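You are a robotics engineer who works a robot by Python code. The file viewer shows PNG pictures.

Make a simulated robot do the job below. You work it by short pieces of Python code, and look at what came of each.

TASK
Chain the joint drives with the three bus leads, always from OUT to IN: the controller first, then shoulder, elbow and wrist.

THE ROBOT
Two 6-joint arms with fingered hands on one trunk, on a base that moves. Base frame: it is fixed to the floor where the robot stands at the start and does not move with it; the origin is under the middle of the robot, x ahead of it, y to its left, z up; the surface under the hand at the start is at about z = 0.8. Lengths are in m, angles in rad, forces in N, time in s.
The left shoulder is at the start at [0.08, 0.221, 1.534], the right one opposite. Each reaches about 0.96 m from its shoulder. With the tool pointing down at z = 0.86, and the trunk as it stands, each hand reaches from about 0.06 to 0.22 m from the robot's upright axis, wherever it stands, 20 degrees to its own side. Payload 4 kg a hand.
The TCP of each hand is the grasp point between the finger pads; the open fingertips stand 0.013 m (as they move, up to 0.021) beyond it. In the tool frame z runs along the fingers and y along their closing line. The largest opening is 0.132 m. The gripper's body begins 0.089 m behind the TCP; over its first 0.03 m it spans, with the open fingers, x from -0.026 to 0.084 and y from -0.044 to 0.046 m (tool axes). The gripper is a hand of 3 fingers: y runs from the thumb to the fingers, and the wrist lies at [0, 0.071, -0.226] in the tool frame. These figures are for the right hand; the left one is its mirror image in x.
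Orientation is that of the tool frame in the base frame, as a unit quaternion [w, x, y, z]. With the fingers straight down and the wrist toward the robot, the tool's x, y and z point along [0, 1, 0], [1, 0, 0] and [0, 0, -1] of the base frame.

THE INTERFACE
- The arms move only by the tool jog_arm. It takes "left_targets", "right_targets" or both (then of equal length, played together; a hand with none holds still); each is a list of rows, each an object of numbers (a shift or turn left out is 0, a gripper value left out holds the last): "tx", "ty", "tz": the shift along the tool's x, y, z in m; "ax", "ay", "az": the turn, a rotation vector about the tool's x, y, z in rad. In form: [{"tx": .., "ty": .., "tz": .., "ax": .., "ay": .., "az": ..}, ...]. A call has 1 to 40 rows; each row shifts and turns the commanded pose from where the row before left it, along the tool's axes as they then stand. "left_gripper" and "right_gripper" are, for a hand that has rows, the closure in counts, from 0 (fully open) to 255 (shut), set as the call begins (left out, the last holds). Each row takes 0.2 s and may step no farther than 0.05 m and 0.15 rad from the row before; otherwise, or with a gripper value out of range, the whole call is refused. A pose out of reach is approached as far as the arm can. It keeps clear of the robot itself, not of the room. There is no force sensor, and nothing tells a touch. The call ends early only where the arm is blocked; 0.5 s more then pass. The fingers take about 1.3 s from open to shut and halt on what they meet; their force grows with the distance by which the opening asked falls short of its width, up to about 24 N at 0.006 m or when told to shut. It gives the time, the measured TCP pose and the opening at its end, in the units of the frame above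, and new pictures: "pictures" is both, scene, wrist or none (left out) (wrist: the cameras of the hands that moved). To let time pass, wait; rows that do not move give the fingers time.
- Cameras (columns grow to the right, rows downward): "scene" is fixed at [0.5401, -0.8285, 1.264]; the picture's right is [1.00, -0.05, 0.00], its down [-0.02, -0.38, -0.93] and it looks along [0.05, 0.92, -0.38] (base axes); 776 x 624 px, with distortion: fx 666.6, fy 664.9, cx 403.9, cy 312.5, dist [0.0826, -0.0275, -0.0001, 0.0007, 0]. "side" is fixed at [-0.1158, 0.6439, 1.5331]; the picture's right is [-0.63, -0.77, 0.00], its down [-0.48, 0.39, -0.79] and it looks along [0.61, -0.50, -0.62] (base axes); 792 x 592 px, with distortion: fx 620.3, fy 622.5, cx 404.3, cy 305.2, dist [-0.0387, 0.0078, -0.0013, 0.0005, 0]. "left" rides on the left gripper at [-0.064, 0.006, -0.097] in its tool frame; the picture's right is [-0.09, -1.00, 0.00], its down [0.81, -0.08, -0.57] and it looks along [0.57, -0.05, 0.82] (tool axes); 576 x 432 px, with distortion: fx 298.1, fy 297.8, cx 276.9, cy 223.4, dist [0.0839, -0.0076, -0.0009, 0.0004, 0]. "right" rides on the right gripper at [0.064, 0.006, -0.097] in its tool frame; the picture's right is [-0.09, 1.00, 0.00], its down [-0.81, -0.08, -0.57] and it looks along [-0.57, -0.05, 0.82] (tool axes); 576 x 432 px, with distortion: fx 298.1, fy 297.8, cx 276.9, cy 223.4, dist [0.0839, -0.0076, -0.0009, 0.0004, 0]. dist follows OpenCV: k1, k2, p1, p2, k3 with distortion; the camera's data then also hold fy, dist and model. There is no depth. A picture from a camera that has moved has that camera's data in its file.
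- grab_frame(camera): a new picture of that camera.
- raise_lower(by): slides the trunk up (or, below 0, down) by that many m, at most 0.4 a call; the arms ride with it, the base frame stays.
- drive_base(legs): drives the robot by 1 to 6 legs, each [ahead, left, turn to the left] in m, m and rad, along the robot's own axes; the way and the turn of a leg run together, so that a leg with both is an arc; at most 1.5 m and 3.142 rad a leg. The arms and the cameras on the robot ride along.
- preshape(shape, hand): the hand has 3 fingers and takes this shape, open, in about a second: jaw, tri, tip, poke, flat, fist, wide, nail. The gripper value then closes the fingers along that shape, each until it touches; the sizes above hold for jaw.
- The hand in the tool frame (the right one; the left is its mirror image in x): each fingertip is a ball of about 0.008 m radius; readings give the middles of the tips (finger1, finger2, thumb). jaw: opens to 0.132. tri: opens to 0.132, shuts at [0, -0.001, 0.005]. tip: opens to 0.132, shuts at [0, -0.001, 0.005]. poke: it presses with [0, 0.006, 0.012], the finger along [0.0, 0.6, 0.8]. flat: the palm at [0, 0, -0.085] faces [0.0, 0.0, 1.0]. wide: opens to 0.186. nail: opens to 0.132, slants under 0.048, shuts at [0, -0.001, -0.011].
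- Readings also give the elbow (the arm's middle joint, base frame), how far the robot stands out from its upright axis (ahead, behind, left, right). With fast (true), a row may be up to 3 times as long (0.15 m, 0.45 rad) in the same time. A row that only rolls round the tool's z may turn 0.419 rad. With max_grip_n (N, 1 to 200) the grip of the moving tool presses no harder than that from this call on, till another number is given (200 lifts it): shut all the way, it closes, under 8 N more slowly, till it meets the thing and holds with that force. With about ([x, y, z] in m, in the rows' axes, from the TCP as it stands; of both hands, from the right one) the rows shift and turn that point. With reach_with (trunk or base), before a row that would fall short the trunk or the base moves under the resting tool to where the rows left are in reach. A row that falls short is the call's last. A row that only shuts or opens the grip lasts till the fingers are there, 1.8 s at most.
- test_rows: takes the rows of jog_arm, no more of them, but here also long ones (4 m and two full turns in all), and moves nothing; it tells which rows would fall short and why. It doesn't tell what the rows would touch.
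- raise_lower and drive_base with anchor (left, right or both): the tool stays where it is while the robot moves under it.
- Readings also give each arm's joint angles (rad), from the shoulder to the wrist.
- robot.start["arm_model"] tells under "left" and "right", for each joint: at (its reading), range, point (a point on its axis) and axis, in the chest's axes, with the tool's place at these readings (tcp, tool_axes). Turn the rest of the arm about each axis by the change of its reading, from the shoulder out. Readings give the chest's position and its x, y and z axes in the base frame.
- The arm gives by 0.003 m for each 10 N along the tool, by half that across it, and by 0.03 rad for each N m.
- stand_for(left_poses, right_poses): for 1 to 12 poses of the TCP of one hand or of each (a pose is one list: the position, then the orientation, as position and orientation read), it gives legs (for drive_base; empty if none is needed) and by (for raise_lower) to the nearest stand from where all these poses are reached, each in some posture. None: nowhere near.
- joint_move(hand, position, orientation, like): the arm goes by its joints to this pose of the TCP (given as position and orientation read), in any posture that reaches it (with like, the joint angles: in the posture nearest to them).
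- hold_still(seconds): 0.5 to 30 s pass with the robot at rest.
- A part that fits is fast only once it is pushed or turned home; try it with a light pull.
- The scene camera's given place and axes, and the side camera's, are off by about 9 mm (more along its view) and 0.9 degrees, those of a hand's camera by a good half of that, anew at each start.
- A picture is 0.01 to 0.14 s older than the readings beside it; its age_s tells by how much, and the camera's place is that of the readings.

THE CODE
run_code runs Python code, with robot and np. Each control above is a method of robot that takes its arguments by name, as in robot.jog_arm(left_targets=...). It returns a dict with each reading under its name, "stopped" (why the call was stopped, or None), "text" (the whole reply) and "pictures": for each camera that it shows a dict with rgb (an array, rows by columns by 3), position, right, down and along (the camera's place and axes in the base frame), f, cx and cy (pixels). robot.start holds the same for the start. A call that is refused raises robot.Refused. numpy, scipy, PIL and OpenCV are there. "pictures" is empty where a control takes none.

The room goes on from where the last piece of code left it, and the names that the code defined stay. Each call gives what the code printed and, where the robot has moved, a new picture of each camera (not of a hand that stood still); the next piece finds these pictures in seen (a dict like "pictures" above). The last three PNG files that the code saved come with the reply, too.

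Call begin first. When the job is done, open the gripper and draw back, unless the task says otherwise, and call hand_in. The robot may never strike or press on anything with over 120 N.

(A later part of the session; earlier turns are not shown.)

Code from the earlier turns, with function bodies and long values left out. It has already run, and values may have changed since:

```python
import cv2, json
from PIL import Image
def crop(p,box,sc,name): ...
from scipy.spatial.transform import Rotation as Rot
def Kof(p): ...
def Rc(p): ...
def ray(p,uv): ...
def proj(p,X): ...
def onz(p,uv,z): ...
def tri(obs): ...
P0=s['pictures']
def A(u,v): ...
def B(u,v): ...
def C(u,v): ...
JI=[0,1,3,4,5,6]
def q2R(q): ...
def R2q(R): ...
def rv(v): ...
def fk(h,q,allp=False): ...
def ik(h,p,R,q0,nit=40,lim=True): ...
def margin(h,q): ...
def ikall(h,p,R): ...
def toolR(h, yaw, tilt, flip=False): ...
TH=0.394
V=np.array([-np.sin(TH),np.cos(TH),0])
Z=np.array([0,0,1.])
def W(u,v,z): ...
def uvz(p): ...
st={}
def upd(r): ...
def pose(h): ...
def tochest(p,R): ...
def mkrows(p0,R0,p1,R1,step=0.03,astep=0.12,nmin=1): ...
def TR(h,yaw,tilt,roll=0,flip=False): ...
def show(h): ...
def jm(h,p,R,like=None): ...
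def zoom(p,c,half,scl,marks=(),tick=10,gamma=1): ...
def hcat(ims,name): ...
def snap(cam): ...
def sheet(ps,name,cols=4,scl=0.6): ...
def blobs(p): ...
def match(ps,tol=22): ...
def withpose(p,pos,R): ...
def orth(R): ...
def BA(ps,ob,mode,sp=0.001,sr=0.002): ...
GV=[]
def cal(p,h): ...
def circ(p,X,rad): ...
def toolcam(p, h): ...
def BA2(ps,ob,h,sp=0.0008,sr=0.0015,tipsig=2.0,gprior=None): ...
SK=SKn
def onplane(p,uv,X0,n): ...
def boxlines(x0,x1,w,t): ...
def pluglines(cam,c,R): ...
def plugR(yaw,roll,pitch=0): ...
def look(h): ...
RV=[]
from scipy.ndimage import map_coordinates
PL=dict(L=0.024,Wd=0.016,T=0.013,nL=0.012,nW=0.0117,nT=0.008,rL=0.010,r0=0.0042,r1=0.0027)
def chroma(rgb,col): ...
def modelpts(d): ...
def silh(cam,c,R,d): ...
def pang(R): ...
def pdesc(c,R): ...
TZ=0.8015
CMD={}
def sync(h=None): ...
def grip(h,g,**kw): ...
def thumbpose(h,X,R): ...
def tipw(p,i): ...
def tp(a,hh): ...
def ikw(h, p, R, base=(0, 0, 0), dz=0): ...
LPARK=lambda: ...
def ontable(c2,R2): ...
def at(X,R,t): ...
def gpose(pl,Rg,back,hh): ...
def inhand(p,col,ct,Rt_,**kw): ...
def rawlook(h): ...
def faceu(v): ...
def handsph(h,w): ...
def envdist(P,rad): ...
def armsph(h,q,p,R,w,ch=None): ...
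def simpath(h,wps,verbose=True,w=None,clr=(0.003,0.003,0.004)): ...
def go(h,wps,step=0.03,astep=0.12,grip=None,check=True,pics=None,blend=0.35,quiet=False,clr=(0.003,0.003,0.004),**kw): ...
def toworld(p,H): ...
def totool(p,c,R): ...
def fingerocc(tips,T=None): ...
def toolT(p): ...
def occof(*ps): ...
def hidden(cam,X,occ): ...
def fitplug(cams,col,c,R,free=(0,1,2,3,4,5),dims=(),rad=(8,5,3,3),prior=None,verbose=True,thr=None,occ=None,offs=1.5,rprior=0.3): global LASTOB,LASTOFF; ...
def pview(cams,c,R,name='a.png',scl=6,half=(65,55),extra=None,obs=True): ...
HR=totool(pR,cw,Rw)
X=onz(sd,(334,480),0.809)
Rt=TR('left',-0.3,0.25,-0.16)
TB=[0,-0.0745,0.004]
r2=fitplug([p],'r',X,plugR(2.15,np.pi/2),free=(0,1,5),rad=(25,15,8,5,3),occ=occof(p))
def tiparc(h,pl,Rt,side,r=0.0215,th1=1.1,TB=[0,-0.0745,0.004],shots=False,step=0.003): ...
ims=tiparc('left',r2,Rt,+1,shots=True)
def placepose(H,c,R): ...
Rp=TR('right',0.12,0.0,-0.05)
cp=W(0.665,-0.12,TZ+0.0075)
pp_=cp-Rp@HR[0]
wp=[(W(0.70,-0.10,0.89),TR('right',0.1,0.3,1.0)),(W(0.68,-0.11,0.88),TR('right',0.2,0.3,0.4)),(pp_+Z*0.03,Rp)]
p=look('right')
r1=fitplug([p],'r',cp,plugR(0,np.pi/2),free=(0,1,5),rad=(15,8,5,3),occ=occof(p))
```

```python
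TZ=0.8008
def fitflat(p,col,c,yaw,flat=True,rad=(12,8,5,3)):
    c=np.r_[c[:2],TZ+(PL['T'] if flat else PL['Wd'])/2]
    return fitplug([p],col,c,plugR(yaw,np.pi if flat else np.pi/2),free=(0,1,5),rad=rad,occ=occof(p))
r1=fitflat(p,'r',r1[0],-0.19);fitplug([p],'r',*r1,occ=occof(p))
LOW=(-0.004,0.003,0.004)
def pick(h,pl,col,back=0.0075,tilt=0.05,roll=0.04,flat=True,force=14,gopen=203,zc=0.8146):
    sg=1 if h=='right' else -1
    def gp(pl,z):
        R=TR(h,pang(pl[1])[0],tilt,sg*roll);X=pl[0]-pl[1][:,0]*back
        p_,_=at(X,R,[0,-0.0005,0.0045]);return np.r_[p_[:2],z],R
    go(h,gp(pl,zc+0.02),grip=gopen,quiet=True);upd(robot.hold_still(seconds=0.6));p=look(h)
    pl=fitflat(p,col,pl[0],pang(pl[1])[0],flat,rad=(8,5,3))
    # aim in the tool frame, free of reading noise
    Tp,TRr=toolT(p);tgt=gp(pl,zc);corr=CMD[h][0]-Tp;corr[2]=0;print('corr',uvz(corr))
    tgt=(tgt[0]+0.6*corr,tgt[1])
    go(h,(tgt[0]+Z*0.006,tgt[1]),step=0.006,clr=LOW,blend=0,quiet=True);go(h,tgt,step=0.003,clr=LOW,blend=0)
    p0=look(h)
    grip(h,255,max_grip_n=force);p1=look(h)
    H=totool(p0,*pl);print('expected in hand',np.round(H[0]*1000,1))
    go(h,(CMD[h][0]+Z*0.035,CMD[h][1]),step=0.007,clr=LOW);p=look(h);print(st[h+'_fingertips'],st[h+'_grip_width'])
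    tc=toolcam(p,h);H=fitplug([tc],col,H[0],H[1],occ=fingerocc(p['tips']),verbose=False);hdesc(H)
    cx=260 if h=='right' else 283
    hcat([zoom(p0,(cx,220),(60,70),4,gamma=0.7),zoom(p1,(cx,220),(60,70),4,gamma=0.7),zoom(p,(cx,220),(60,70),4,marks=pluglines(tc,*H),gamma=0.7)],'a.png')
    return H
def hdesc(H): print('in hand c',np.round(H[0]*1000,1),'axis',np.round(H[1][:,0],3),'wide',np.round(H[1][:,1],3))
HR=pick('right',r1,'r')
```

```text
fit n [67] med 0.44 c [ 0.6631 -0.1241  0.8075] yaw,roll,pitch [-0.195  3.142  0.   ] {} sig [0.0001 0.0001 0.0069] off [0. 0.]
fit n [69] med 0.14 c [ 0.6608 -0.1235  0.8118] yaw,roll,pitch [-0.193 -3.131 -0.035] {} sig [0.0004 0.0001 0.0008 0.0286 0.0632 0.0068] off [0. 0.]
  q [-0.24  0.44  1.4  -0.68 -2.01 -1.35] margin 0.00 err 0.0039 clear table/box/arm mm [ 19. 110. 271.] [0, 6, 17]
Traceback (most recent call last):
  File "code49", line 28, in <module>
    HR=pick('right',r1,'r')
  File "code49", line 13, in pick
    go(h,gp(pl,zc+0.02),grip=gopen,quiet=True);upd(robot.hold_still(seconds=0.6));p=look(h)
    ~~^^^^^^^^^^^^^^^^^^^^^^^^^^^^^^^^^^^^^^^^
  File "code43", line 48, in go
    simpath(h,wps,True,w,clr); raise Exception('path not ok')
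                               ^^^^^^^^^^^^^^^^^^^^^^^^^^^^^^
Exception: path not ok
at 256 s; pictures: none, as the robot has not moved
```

```python
_=fitplug([p],'r',*r1,free=(0,1,5),dims=('L','Wd'),occ=occof(p))
_=fitplug([GV[2] and cal(GV[2],'right')],'g',W(0.533,-0.2488,TZ+0.008),plugR(1.74,np.pi/2),free=(0,1,5),dims=('L','Wd','T'))
_=fitplug([RV[2]],'r',W(0.4475,0.2753,TZ+0.008),plugR(1.497,np.pi/2),free=(0,1,5),dims=('L','Wd','T'))
_=fitplug([RV[1]],'r',W(0.486,0.2725,TZ+0.008),plugR(1.497,np.pi/2),free=(0,1,5),dims=('L','Wd','T'))
def basepos():
    x,y,a=st['robot x, y, heading'];b=uvz(np.array([x,y,0]));return np.array([b[0],b[1],a-TH])
def drive(u,v,a=0,anchor=None):
    b=basepos();d=np.array([u,v])-b[:2];ca,sa=np.cos(b[2]),np.sin(b[2]);legs=[[float(ca*d[0]+sa*d[1]),float(-sa*d[0]+ca*d[1]),0]]
    if abs(a-b[2])>0.01: legs.append([0,0,float(a-b[2])])
    kw={'anchor':anchor} if anchor else {}
    r=upd(robot.drive_base(legs=legs,**kw));sync();print('base',basepos(),'chest z',st['chest position'][2])
def trunk(z,anchor=None):
    kw={'anchor':anchor} if anchor else {}
    r=upd(robot.raise_lower(by=float(z-st['chest position'][2]),**kw));sync();print('chest z',st['chest position'][2])
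print(basepos(),st['chest position'])
for bv in(0.03,0.1,0.16):
  for dz in(-0.16,-0.2,-0.25):
    print(bv,dz,[np.round(q[JI],2).tolist() for q in ikw('right',W(0.655,-0.124,0.8146),TR('right',-0.19,0.05,0.04),(0.06,bv,0),dz)[:1]],[np.round(q[JI],2).tolist() for q in ikw('right',W(0.78,-0.1,0.85),TR('right',0.17,0.08,0.04),(0.06,bv,0),dz)[:1]])
```

```text
fit n [68] med 0.18 c [ 0.6629 -0.124   0.8075] yaw,roll,pitch [-0.194  3.142  0.   ] {'L': np.float64(0.0259), 'Wd': np.float64(0.016)} sig [0.0001 0.0001 0.0052] off [0. 0.]
fit n [83] med 0.08 c [ 0.5349 -0.247   0.8088] yaw,roll,pitch [1.775 1.571 0.   ] {'L': np.float64(0.026), 'Wd': np.float64(0.0162), 'T': np.float64(0.0137)} sig [0.0001 0.0001 0.0057] off [0. 0.]
fit n [108] med 0.13 c [0.4477 0.2754 0.8088] yaw,roll,pitch [1.497 1.571 0.   ] {'L': np.float64(0.0255), 'Wd': np.float64(0.0157), 'T': np.float64(0.0134)} sig [0.     0.0001 0.0037] off [0. 0.]
fit n [87] med 0.12 c [0.4868 0.2727 0.8088] yaw,roll,pitch [1.502 1.571 0.   ] {'L': np.float64(0.0254), 'Wd': np.float64(0.0152), 'T': np.float64(0.0134)} sig [0.0001 0.0001 0.0042] off [0. 0.]
[0.0603 0.0249 0.014 ] [0.0489, 0.0489, 1.3319]
0.03 -0.16 [[-0.25, 0.42, 1.25, -0.64, -1.88, -1.25]] [[-0.24, 0.77, 0.74, -0.66, -1.51, -1.43]]
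0.03 -0.2 [[-0.25, 0.42, 1.36, -0.67, -1.97, -1.32]] [[-0.24, 0.76, 0.89, -0.66, -1.62, -1.51]]
0.03 -0.25 [] [[-0.24, 0.76, 1.02, -0.67, -1.73, -1.6]]
0.1 -0.16 [[-0.12, 0.38, 1.31, -0.66, -1.81, -1.37]] [[-0.13, 0.71, 0.85, -0.66, -1.48, -1.55]]
0.1 -0.2 [[-0.12, 0.39, 1.41, -0.68, -1.9, -1.44]] [[-0.13, 0.7, 0.98, -0.65, -1.58, -1.63]]
0.1 -0.25 [[-0.12, 0.41, 1.52, -0.72, -2.01, -1.53]] [[-0.13, 0.72, 1.11, -0.66, -1.69, -1.71]]
0.16 -0.16 [[0.0, 0.37, 1.32, -0.67, -1.75, -1.47]] [[-0.03, 0.69, 0.89, -0.65, -1.44, -1.64]]
0.16 -0.2 [[0.0, 0.38, 1.43, -0.68, -1.83, -1.54]] [[-0.03, 0.69, 1.02, -0.64, -1.53, -1.71]]
0.16 -0.25 [[-0.0, 0.4, 1.54, -0.71, -1.94, -1.63]] [[-0.03, 0.7, 1.13, -0.64, -1.64, -1.79]]
at 256 s; pictures: none, as the robot has not moved
```

```python
RID={}
_chroma=chroma
def chroma(rgb,col):
    c=_chroma(rgb,col)
    if id(rgb) in RID: c=0.55*c+0.45*cv2.erode(c,cv2.getStructuringElement(cv2.MORPH_CROSS,(3,3)))
    return c
def look(h,wait=0.5):
    if wait: upd(robot.hold_still(seconds=wait))
    p=snap(h);c=cal(p,h);c['tips']=np.array(st[h+'_fingertips']);c['h']=h
    if h=='right':RID[id(c['rgb'])]=c['rgb']
    return c
go('right',(CMD['right'][0]-0.06*V+Z*0.02,TR('right',0,0.15)))
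drive(0.06,0.13)
HR=pick('right',r1,'r')
```

```text
right at [ 0.6609 -0.1774  0.8779] err mm [3.  0.5 1.2] rad [-0.004 -0.004  0.002] w 0.0326
base [ 0.0611  0.1318 -0.002 ] chest z 1.3328
fit n [69] med 0.18 c [ 0.6634 -0.1263  0.8075] yaw,roll,pitch [-0.193  3.142  0.   ] {} sig [0.0001 0.0001 0.0046] off [0. 0.]
corr [ 0.0011 -0.0015  0.    ]
right at [ 0.6554 -0.1249  0.8164] err mm [-1.2  0.5  1.8] rad [-0.001 -0.002 -0.003] w 0.0252
grip 255 w 0.0087 [[0.0125, 0.0094, 0.0041], [-0.012, 0.0121, 0.0067], [0.0001, -0.0161, 0.0041]]
expected in hand [-7.8 -0.   8.3]
right at [ 0.6562 -0.1244  0.8501] err mm [-0.3  1.   0.5] rad [ 0.001 -0.002 -0.001] w 0.0094
[[0.0125, 0.0094, 0.0041], [-0.012, 0.0121, 0.0067], [0.0002, -0.0144, 0.0024]] 0.0094
in hand c [-9.3 -2.4  9.8] axis [-0.996 -0.058 -0.067] wide [ 0.066 -0.991 -0.118]
at 268 s; pictures: scene, right, left, side, a.png
```

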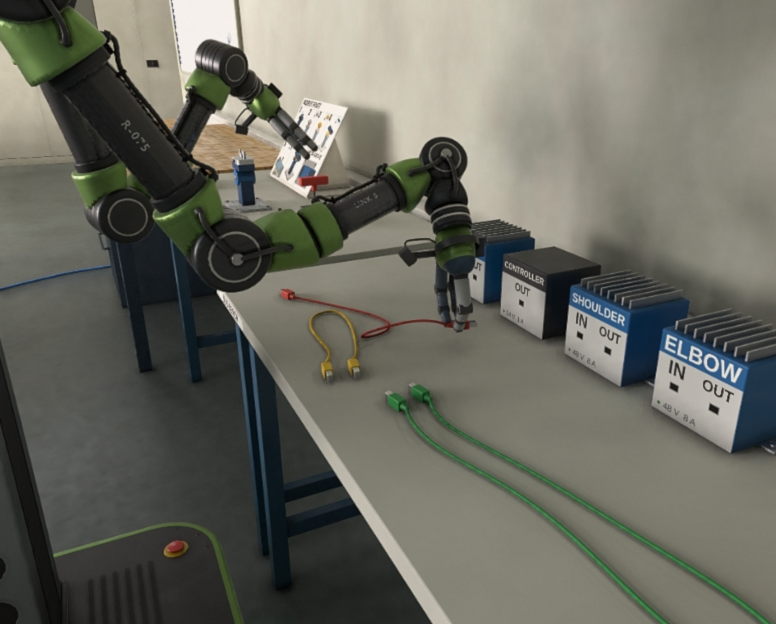

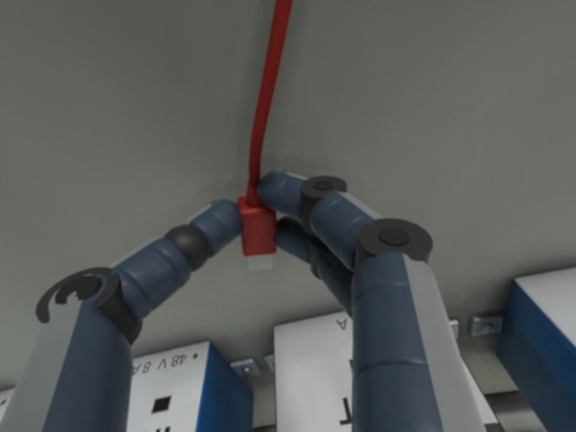

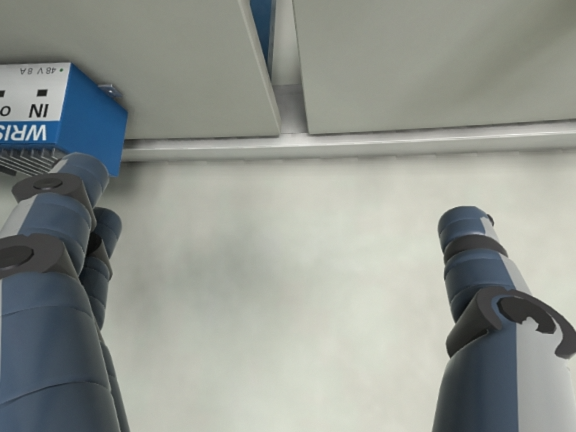

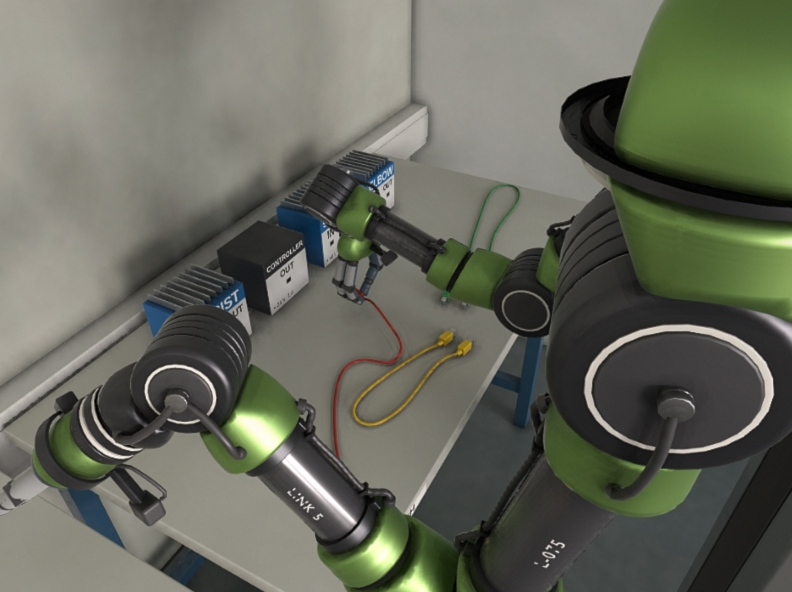

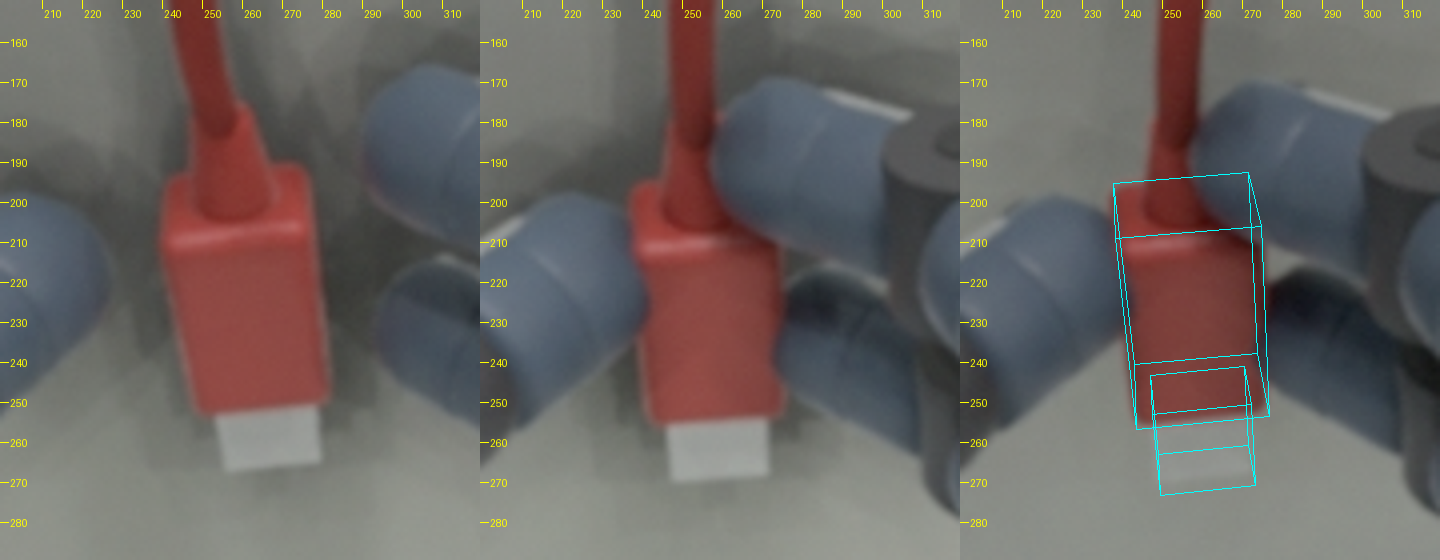

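```python
def viewpose(h,X,dirw,dist=0.15,w=0.03,pxs=((277,110),(200,110),(350,110),(277,140)),minclr=0.02,extra=None):
    o='left' if h=='right' else 'right'
    Po,ro=armsph(o,np.array(st[o+'_joint angles']),*pose(o),st[o+'_grip_width'])
    if extra is not None: Po=np.vstack([Po,extra[0]]);ro=np.r_[ro,extra[1]]
    tc=toolcam(dict(P0[h]),h);dirw=np.array(dirw)/np.linalg.norm(dirw);best=[];q0=np.array(st[h+'_joint angles'])
    for px in pxs:
        o_,d=ray(tc,px);R0=Rot.align_vectors([dirw],[d])[0].as_matrix()
        for a in np.arange(0,2*np.pi,0.26):
            R=rv(dirw*a)@R0;p=X-dirw*dist-R@o_
            S=handsph(h,w);dd,db=envdist(S[:,:3]@R.T+p,S[:,3])
            if min(dd.min(),db.min())<minclr:continue
            q,e=ik(h,*tochest(p,R),q0)
            if e>1e-3:continue
            P,rad=armsph(h,q,p,R,w);dd,db=envdist(P,rad);do=(np.linalg.norm(P[:,None]-Po[None],axis=2)-rad[:,None]-ro[None]).min()
            cl=min(dd.min(),db.min(),do)
            if cl<minclr:continue
            best.append((min(margin(h,q),0.4)+min(cl,0.04)*5-0.1*np.abs(q-q0).sum(),p,R,q,cl))
    if not best: print('no view pose');return None
    b=max(best,key=lambda t:t[0]);print('view',uvz(b[1]),'z',uvz(b[2][:,2]),'q',np.round(b[3][JI],2),'clr',round(b[4],3));return b[1],b[2]
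def plugpose(h,H,c,yaw=0.012,pitch=0,roll=np.pi):
    return placepose(H,c,plugR(yaw,roll,pitch))
tgt=plugpose('right',HR,W(0.70,-0.10,0.85));go('right',tgt,step=0.015)
vp=viewpose('left',W(0.705,-0.10,0.85),W(-0.05,-0.9,-0.38))
print(simpath('left',[(vp[0]+Z*0.08+V*0.1,vp[1]),vp],w=0.03))
```

```text
right at [ 0.6914 -0.1011  0.8608] err mm [ 0.1 -1.6  0.2] rad [-0.002  0.006 -0.003] w 0.0094
no view pose
Traceback (most recent call last):
  File "code52", line 25, in <module>
    print(simpath('left',[(vp[0]+Z*0.08+V*0.1,vp[1]),vp],w=0.03))
                           ~~^^^
TypeError: 'NoneType' object is not subscriptable
at 269 s; pictures: scene, right, side
```

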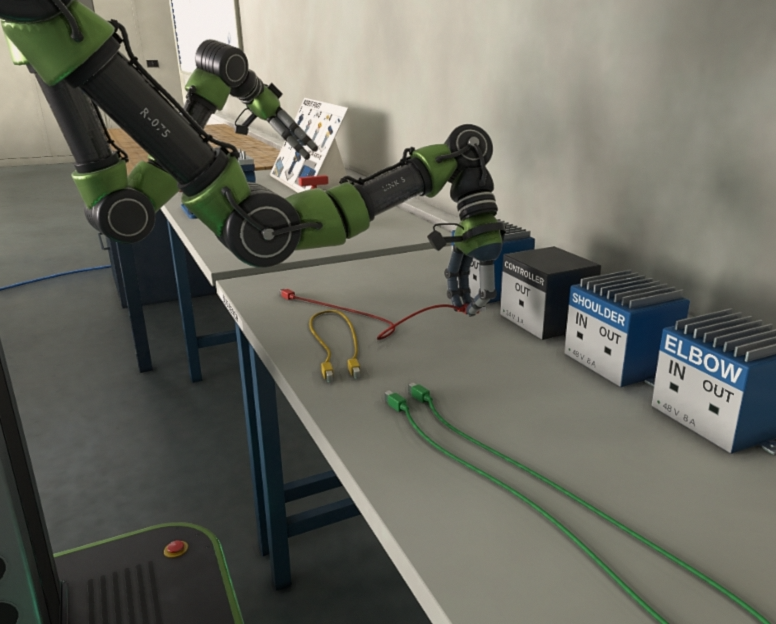

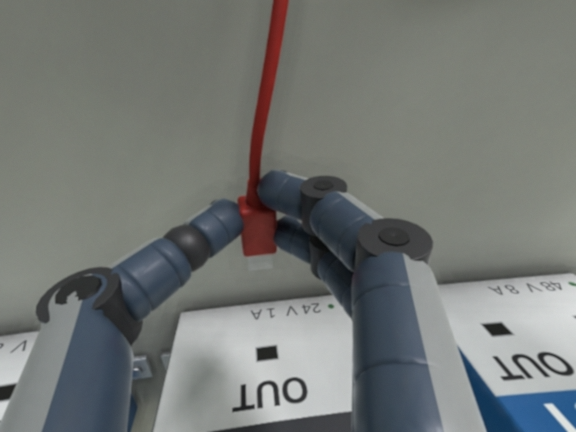

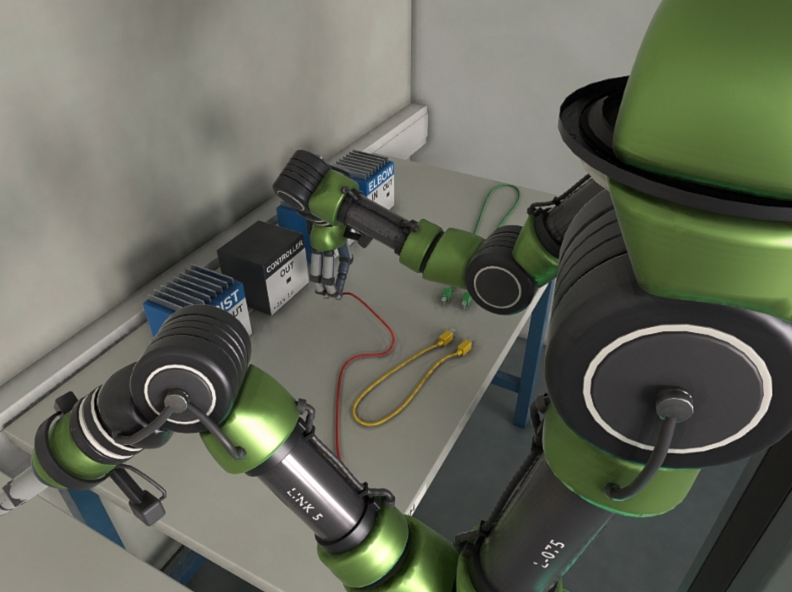

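```python
for dist in(0.16,0.19):
  for dv in[(0.1,-0.95,-0.25),(0.3,-0.9,-0.3),(0.1,-0.85,-0.5)]:
    print(dist,dv);vp=viewpose('left',W(0.705,-0.10,0.85),W(*dv),dist=dist,w=0.132,pxs=((277,120),(230,200),(277,230),(330,200),(230,280)),minclr=0.015)
for wp in[(W(0.665,0.0,0.86),TR('left',-1.25,0.6)),(W(0.665,0.0,0.86),TR('left',-1.5,0.5))]:
    print(simpath('left',[(W(0.63,0.2,0.98),TR('left',-1.0,0.6)),wp]))
```

```text
0.16 (0.1, -0.95, -0.25)
view [ 0.6839 -0.0644  0.8728] z [-0.1781 -0.7222 -0.6683] q [-0.44  0.55  1.14  0.43 -0.9  -2.52] clr 0.027
0.16 (0.3, -0.9, -0.3)
view [ 0.6939 -0.0622  0.8591] z [ 0.1994 -0.5525 -0.8093] q [-0.6   0.44  1.32 -0.3  -0.84 -1.99] clr 0.019
0.16 (0.1, -0.85, -0.5)
view [ 0.691  -0.0798  0.9051] z [ 0.1726 -0.6799 -0.7127] q [-0.54  0.4   1.4   0.25 -0.58 -2.69] clr 0.018
0.19 (0.1, -0.95, -0.25)
view [ 0.6848 -0.0362  0.8843] z [-0.2876 -0.7543 -0.5902] q [-0.37  0.6   1.08  0.49 -1.09 -2.4 ] clr 0.038
0.19 (0.3, -0.9, -0.3)
view [ 0.6849 -0.035   0.8681] z [ 0.1994 -0.5525 -0.8093] q [-0.57  0.38  1.44 -0.25 -0.89 -2.05] clr 0.036
0.19 (0.1, -0.85, -0.5)
view [ 0.6826 -0.047   0.8985] z [-0.2319 -0.5366 -0.8113] q [-0.48  0.65  1.16  0.15 -1.21 -2.35] clr 0.023
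  q [-0.22  0.15  2.15 -0.15 -1.42 -2.18] margin 0.16 err 0.0002 clear table/box/arm mm [159. 141. 178.] [4, 0, 8]
  q [-0.54  0.31  1.54 -0.25 -1.   -2.02] margin 0.16 err 0.0003 clear table/box/arm mm [39. 51. 67.] [4, 0, 8]
True
  q [-0.22  0.15  2.15 -0.15 -1.42 -2.18] margin 0.16 err 0.0002 clear table/box/arm mm [159. 141. 178.] [4, 0, 8]
  q [-0.5   0.38  1.48 -0.05 -1.02 -2.37] margin 0.16 err 0.0003 clear table/box/arm mm [40. 50. 58.] [4, 0, 2]
True
at 269 s; pictures: none, as the robot has not moved
```

```python
go('left',[(W(0.63,0.2,0.98),TR('left',-1.0,0.6)),(W(0.68,-0.005,0.86),TR('left',-1.5,0.6))])
def twoview(h,H,col,name='a.png'):
    o='left' if h=='right' else 'right'
    pR=look(h);pL=look(o,0);cw,Rw=toworld(pR,H)
    cw,Rw=fitplug([pL,pR],col,cw,Rw,occ=occof(pR,pL));pview([pL,pR],cw,Rw,name,half=(55,55),scl=7)
    H=totool(pR,cw,Rw);hdesc(H);return H,pL,pR
HR,pL,pR=twoview('right',HR,'r')
```

```text
left at [ 0.6794 -0.0082  0.8592] err mm [-0.6 -3.2 -0.8] rad [ 0.004 -0.003  0.002] w 0.1322
fit n [13, 44] med 0.2 c [ 0.6998 -0.1012  0.8499] yaw,roll,pitch [ 0.003  3.119 -0.079] {} sig [0.0006 0.0004 0.0006 0.0239 0.0338 0.0074] off [ 0.8  0.4 -0.1 -0.4]
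in hand c [-9.4 -2.5  9.2] axis [-0.997 -0.073  0.007] wide [ 0.071 -0.987 -0.141]
at 274 s; pictures: scene, left, side, a.png
```

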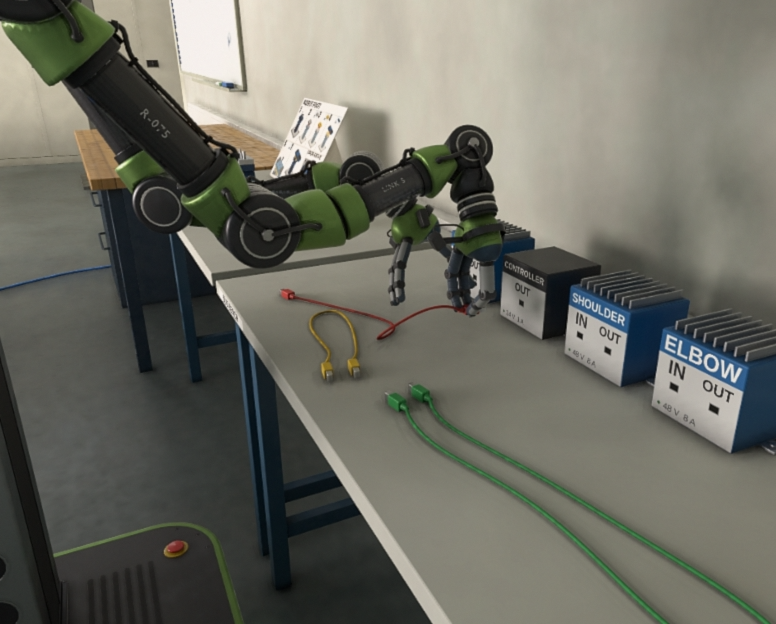

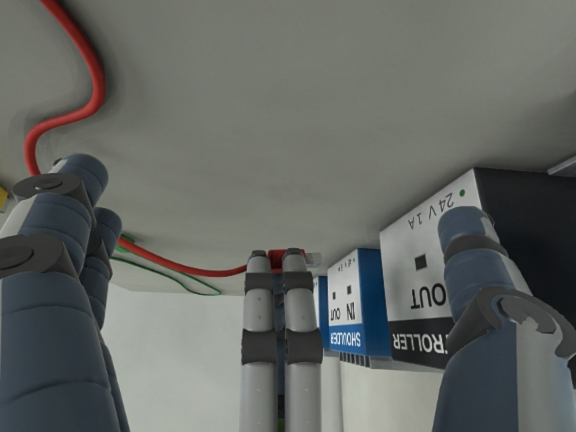

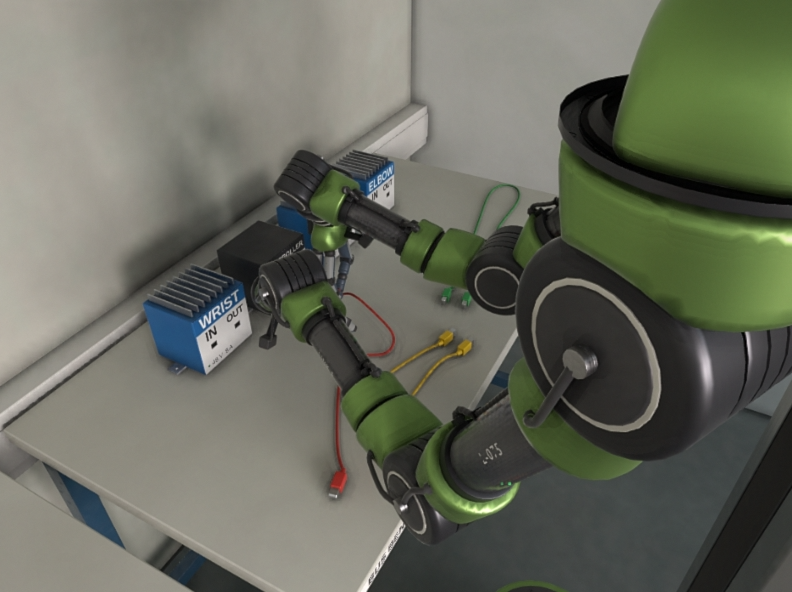

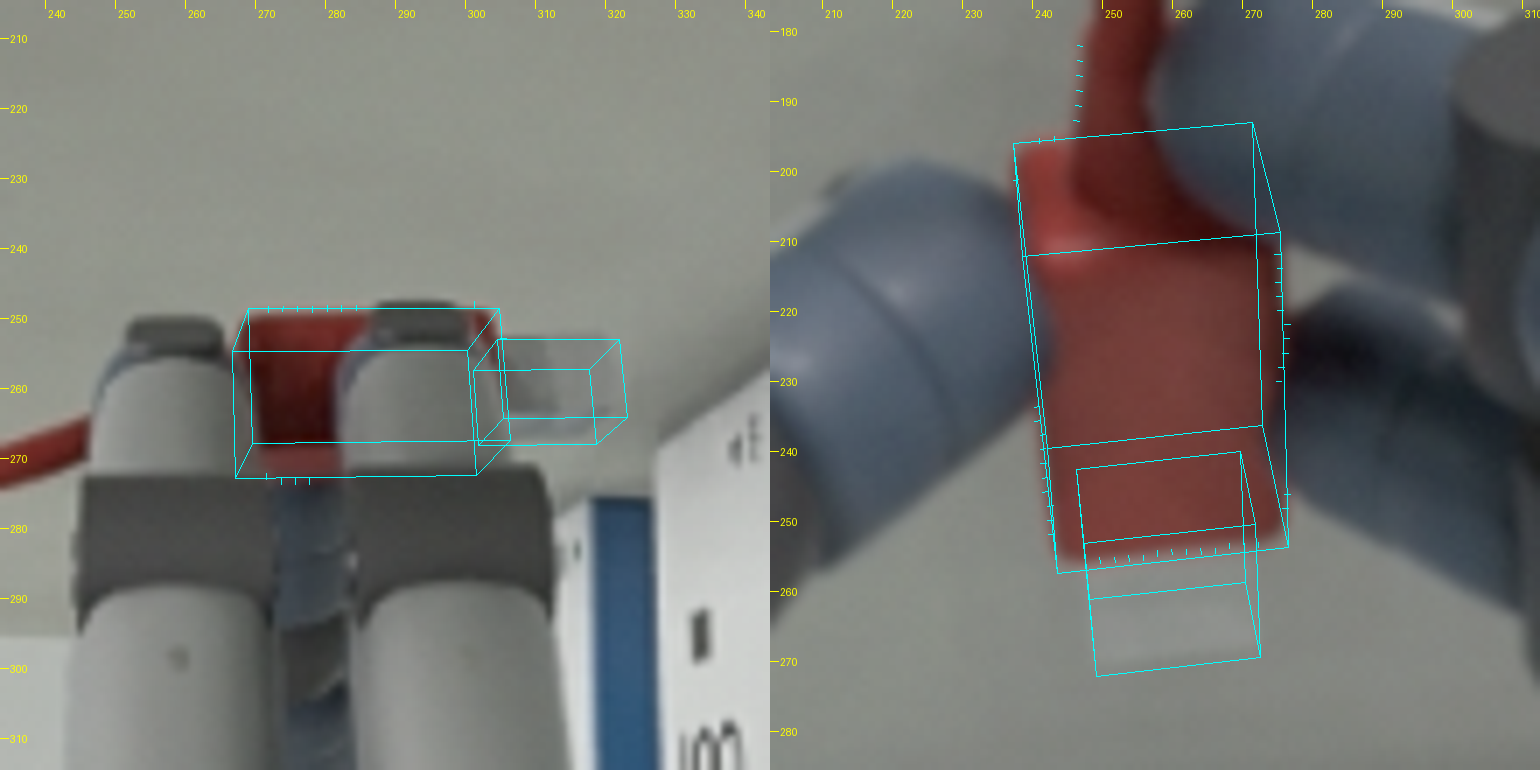

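```python
NT=0.0252/2+0.0130   # body centre to nose tip
SY=0.012;SN=np.array([np.cos(TH+SY),np.sin(TH+SY),0]);SL=np.cross(Z,SN)
def sockcorr(p,k,tol=14):
    uv=proj(p,SK[k])[0];c=[(np.linalg.norm(b[0]-uv),b[0]) for b in blobs(p)]
    c=[x for x in c if x[0]<tol]
    if not c: print(p['h'],'socket not found');return p,False
    b=min(c,key=lambda t:t[0])[1];o,d=ray(p,b);v=SK[k]-o;sh=v-d*(v@d)
    q=dict(p);q['position']=p['position']+sh;print(p['h'],'cam shift mm',np.round(uvz(sh)*1000,1));return q,True
def sockmarks(k):
    return lambda p:[proj(p,np.array([SK[k]+SL*a*0.00665+Z*b*0.0047 for a,b in((1,1),(1,-1),(-1,-1),(-1,1),(1,1))]))]
def rel(k,c,R):
    t=c+R[:,0]*NT-SK[k];a=pang(R);return np.array([t@SN,t@SL,t[2]]),np.array([a[0]-SY,(a[1]-np.pi+np.pi/2)%np.pi-np.pi/2,a[2]])
def measure(h,H,k,col,two=True,name='a.png',refit=True,corr=True):
    o='left' if h=='right' else 'right'
    pR=look(h);occ=[pR];cams=[]
    if corr: pR,ok=sockcorr(pR,k)
    cw,Rw=toworld(pR,H);d,a=rel(k,cw,Rw);print('own cam: tip rel mm',np.round(d*1000,1),'yaw/roll/pitch',np.round(a,3))
    cams=[pR]
    if two:
        pL=look(o,0)
        if corr: pL,ok=sockcorr(pL,k)
        cams=[pL,pR]
    if refit:
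        cw,Rw=fitplug(cams,col,cw,Rw,occ=occof(*cams),rprior=0.03,verbose=False);d,a=rel(k,cw,Rw);print('refit: tip rel mm',np.round(d*1000,1),'yaw/roll/pitch',np.round(a,3),'off',np.round(LASTOFF.ravel(),1))
    pview(cams,cw+0,Rw,name,half=(60,60),scl=6,extra=sockmarks(k),obs=False)
    return d,a,totool(pR,cw,Rw)
INS=(0.003,-0.002,0.004)
def aim(h,H,k,gap,pitch=0):
    R=plugR(SY,np.pi,pitch);return placepose(H,SK[k]-SN*gap-R[:,0]*NT,R)
go('right',aim('right',HR,'cOUT',0.03),step=0.015,clr=INS);go('right',aim('right',HR,'cOUT',0.010),step=0.006,clr=INS)
d,a,H2=measure('right',HR,'cOUT','r')
```

```text
right at [ 0.7338 -0.1008  0.8531] err mm [ 0.4 -1.1 -1.2] rad [-0.001 -0.002 -0.003] w 0.0094
right at [ 0.7532 -0.0989  0.8527] err mm [-0.2  0.6 -1.6] rad [-0.001 -0.002 -0.005] w 0.0094
right socket not found
own cam: tip rel mm [-10.1   1.4  -1. ] yaw/roll/pitch [-0.002 -0.    -0.001]
left socket not found
refit: tip rel mm [-10.    1.6  -1.4] yaw/roll/pitch [ 0.003  0.015 -0.003] off [ 0.4  0.   0.  -0.1]
at 278 s; pictures: scene, right, side, a.png
```

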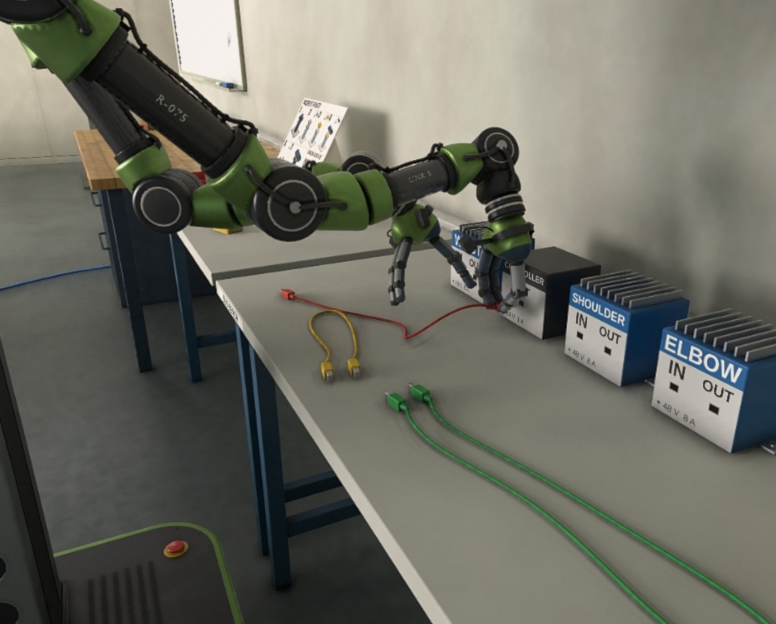

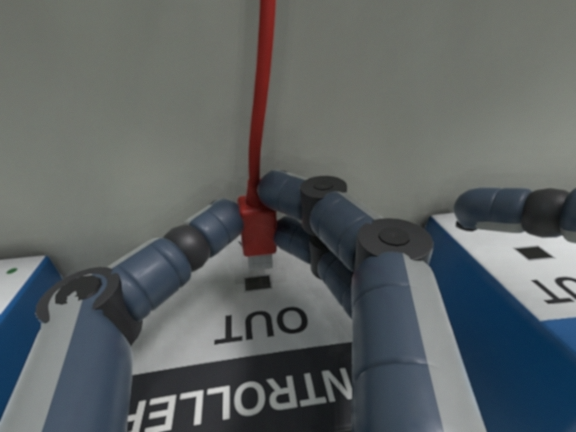

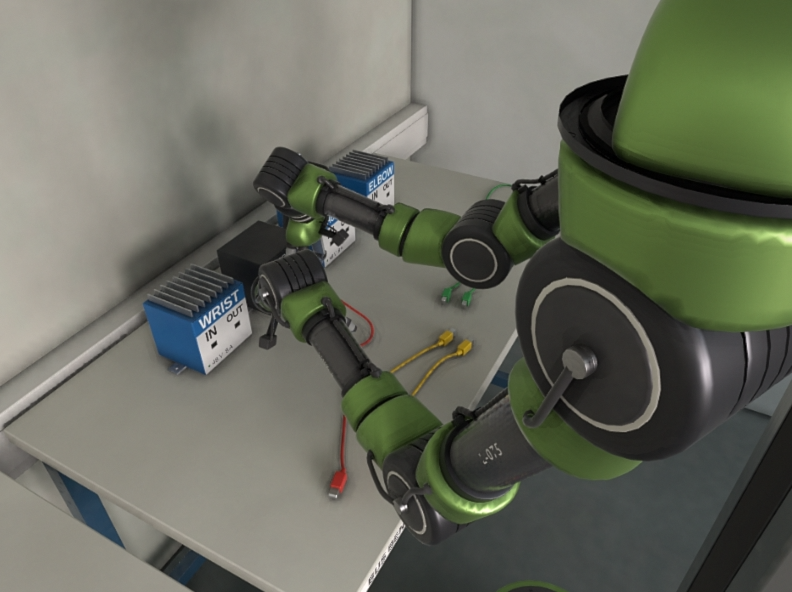

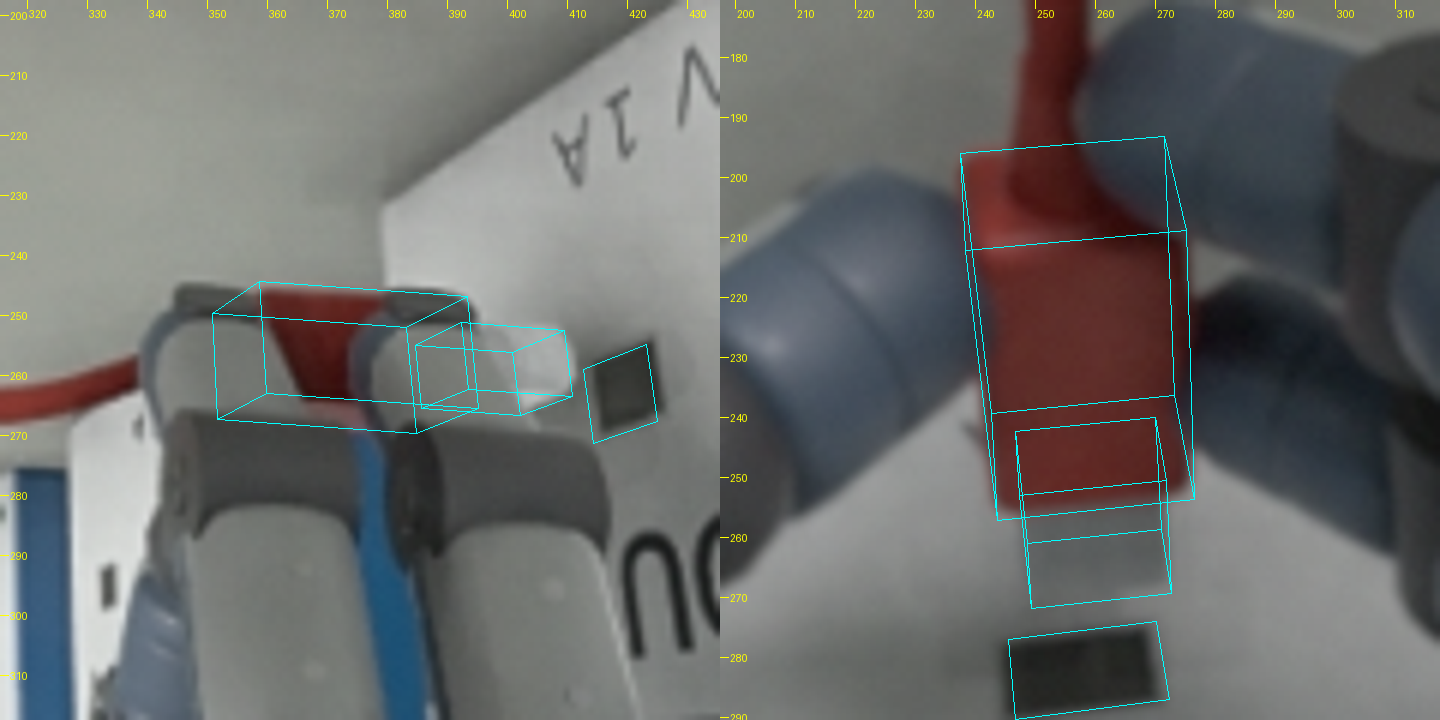

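```python
def findsock(p,k,rng=8):
    g=cv2.GaussianBlur(cv2.cvtColor(p['rgb'],cv2.COLOR_RGB2GRAY).astype(np.float32),(0,0),0.6);g=np.log(g+10)
    Q=sockmarks(k)(p)[0];c=Q[:4].mean(0);E=[];N=[]
    for i in range(4):
        e=Q[i+1]-Q[i];n=np.array([e[1],-e[0]])/np.linalg.norm(e);n*=np.sign(n@(Q[i]-c))
        for t in np.linspace(0.15,0.85,7):E.append(Q[i]+e*t);N.append(n)
    E=np.array(E);N=np.array(N);gx=np.arange(-rng,rng+.01,0.25);S=np.array(np.meshgrid(gx,gx)).reshape(2,-1).T
    f=lambda P:map_coordinates(g,[(S[:,None,1]+P[None,:,1]),(S[:,None,0]+P[None,:,0])],order=1)
    scv=(f(E+N*1.0)-f(E-N*1.0)).mean(1);i=scv.argmax();return proj(p,SK[k])[0]+S[i],scv[i]
def sockcorr(p,k):
    b,scv=findsock(p,k)
    if scv<0.2: print(p['h'],'socket not found',scv);return p,False
    o,d=ray(p,b);v=SK[k]-o;sh=v-d*(v@d)
    q=dict(p);q['position']=p['position']+sh;print(p['h'],'cam shift mm',np.round(uvz(sh)*1000,1),'score %.2f'%scv);return q,True
def nudge(h,fwd=0,lat=0,up=0,step=0.003,rot=None,about=None,**kw):
    p,R=CMD[h]
    if rot is not None:
        Q=rv(rot);p=about+Q@(p-about);R=Q@R
    return go(h,(p+SN*fwd+SL*lat+Z*up,R),step=step,blend=0,check=False,**kw)
nudge('right',0.004,-0.0019,0.0012)
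d,a,H2=measure('right',HR,'cOUT','r')
```

```text
right at [ 0.7561 -0.1004  0.8543] err mm [-1.3  0.7 -0.6] rad [-0.001 -0.001 -0.003] w 0.0094
right cam shift mm [-0.3  1.  -0.3] score 0.57
own cam: tip rel mm [-7.1 -0.3  0.2] yaw/roll/pitch [-0.003 -0.    -0.001]
left cam shift mm [-0.7 -0.7  0.8] score 0.61
refit: tip rel mm [-7.3 -0.1  0.2] yaw/roll/pitch [ 0.003  0.012 -0.005] off [ 0.1  0.5  0.1 -0.1]
at 279 s; pictures: scene, right, side, a.png
```

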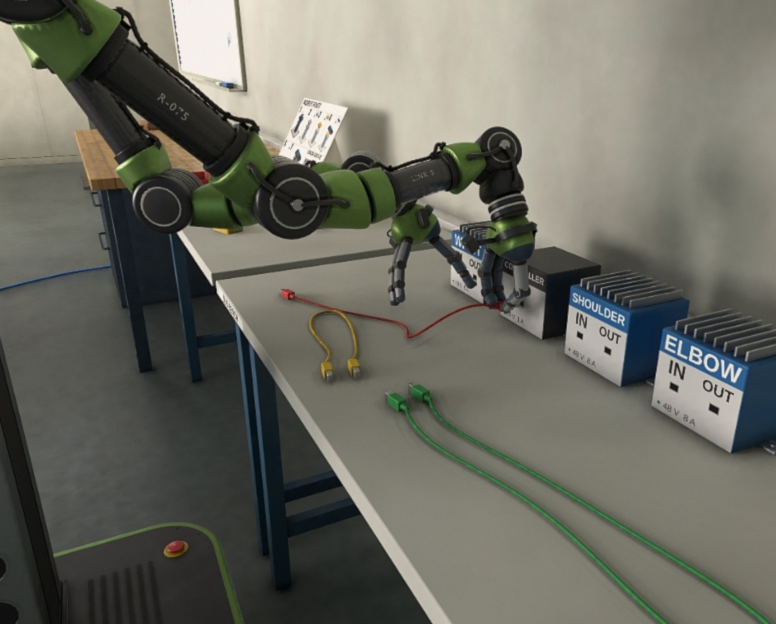

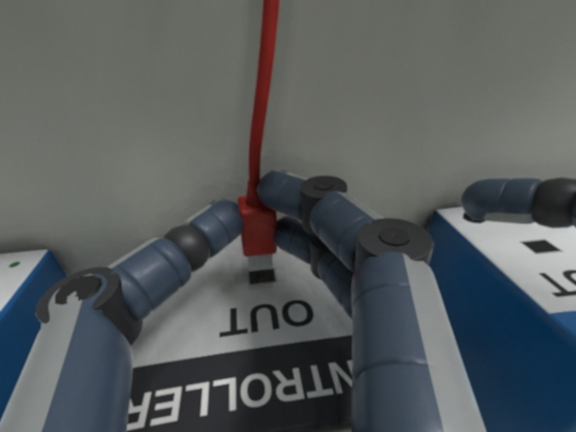

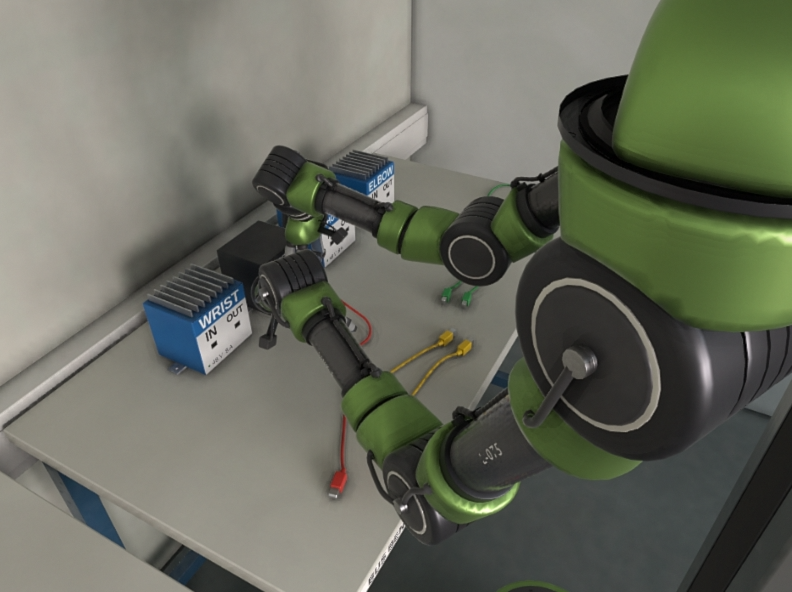

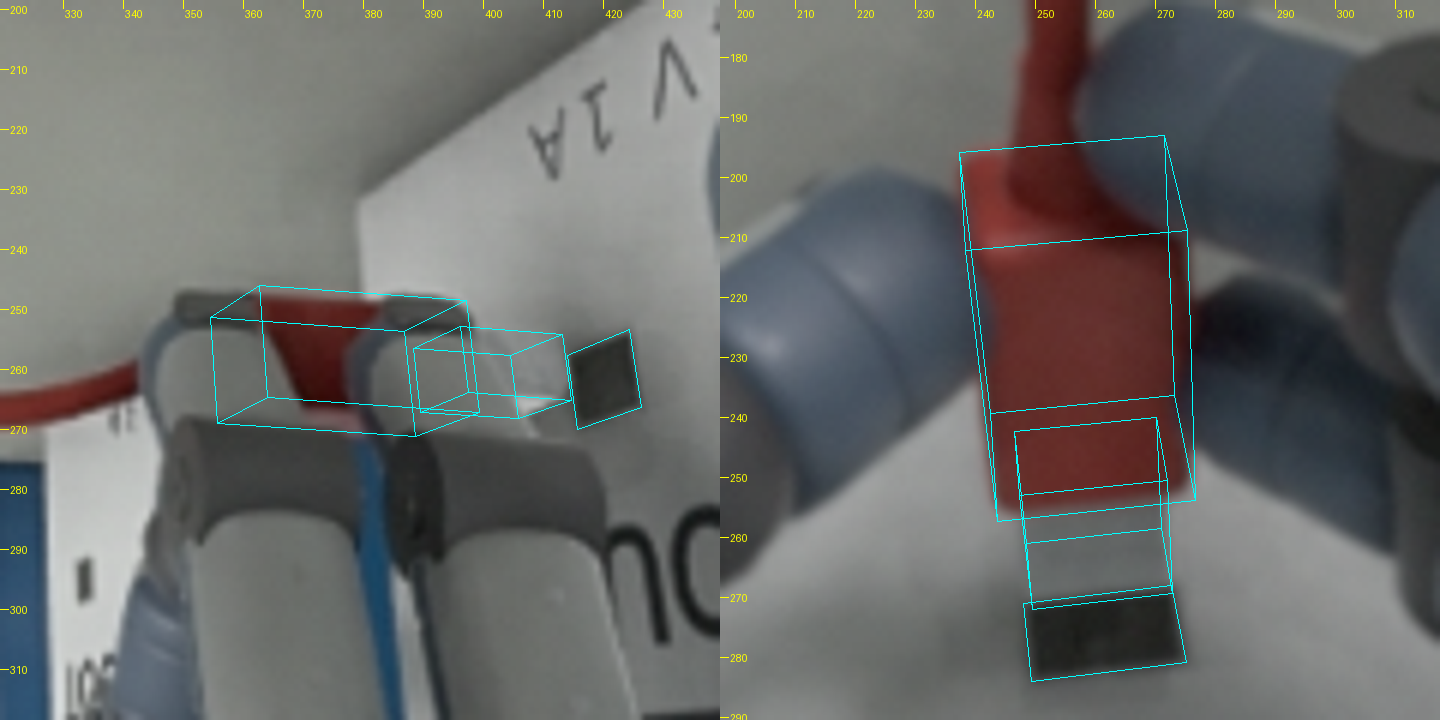

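```python
def pair(h,k,scl=4,half=(55,45)):
    o='left' if h=='right' else 'right';pR=look(h,0);pL=look(o,0)
    a=zoom(pL,proj(pL,SK[k]-SN*0.015)[0],half,scl,gamma=0.7);b=zoom(pR,(260 if h=='right' else 283,245),half,scl,gamma=0.7)
    return Image.fromarray(np.vstack([np.array(a),np.array(b)]))
ims=[]
for f in(0.006,0.004,0.004):
    nudge('right',f,0.0001 if f>0.005 else 0,0,step=0.002);ims.append(pair('right','cOUT'));print(st['right_fingertips'])
    if (CMD['right'][0]-pose('right')[0])@SN>0.0035:break
hcat(ims,'a.png')
```

```text
right at [ 0.7611 -0.1     0.8546] err mm [-2.3  1.  -0.3] rad [-0.001 -0.001 -0.003] w 0.0094
[[0.0125, 0.0094, 0.0041], [-0.012, 0.0121, 0.0067], [0.0002, -0.0144, 0.0024]]
right at [ 0.7653 -0.1004  0.8552] err mm [-2.1  0.6  0.3] rad [-0.001 -0.001 -0.003] w 0.0094
[[0.0125, 0.0094, 0.0041], [-0.012, 0.0121, 0.0067], [0.0002, -0.0144, 0.0024]]
right at [ 0.7685 -0.1003  0.8559] err mm [-2.9  0.6  1. ] rad [ 0.     0.005 -0.003] w 0.0094
[[0.0125, 0.0094, 0.0041], [-0.012, 0.0121, 0.0067], [0.0, -0.0139, 0.0033]]
at 282 s; pictures: scene, right, side, a.png
```

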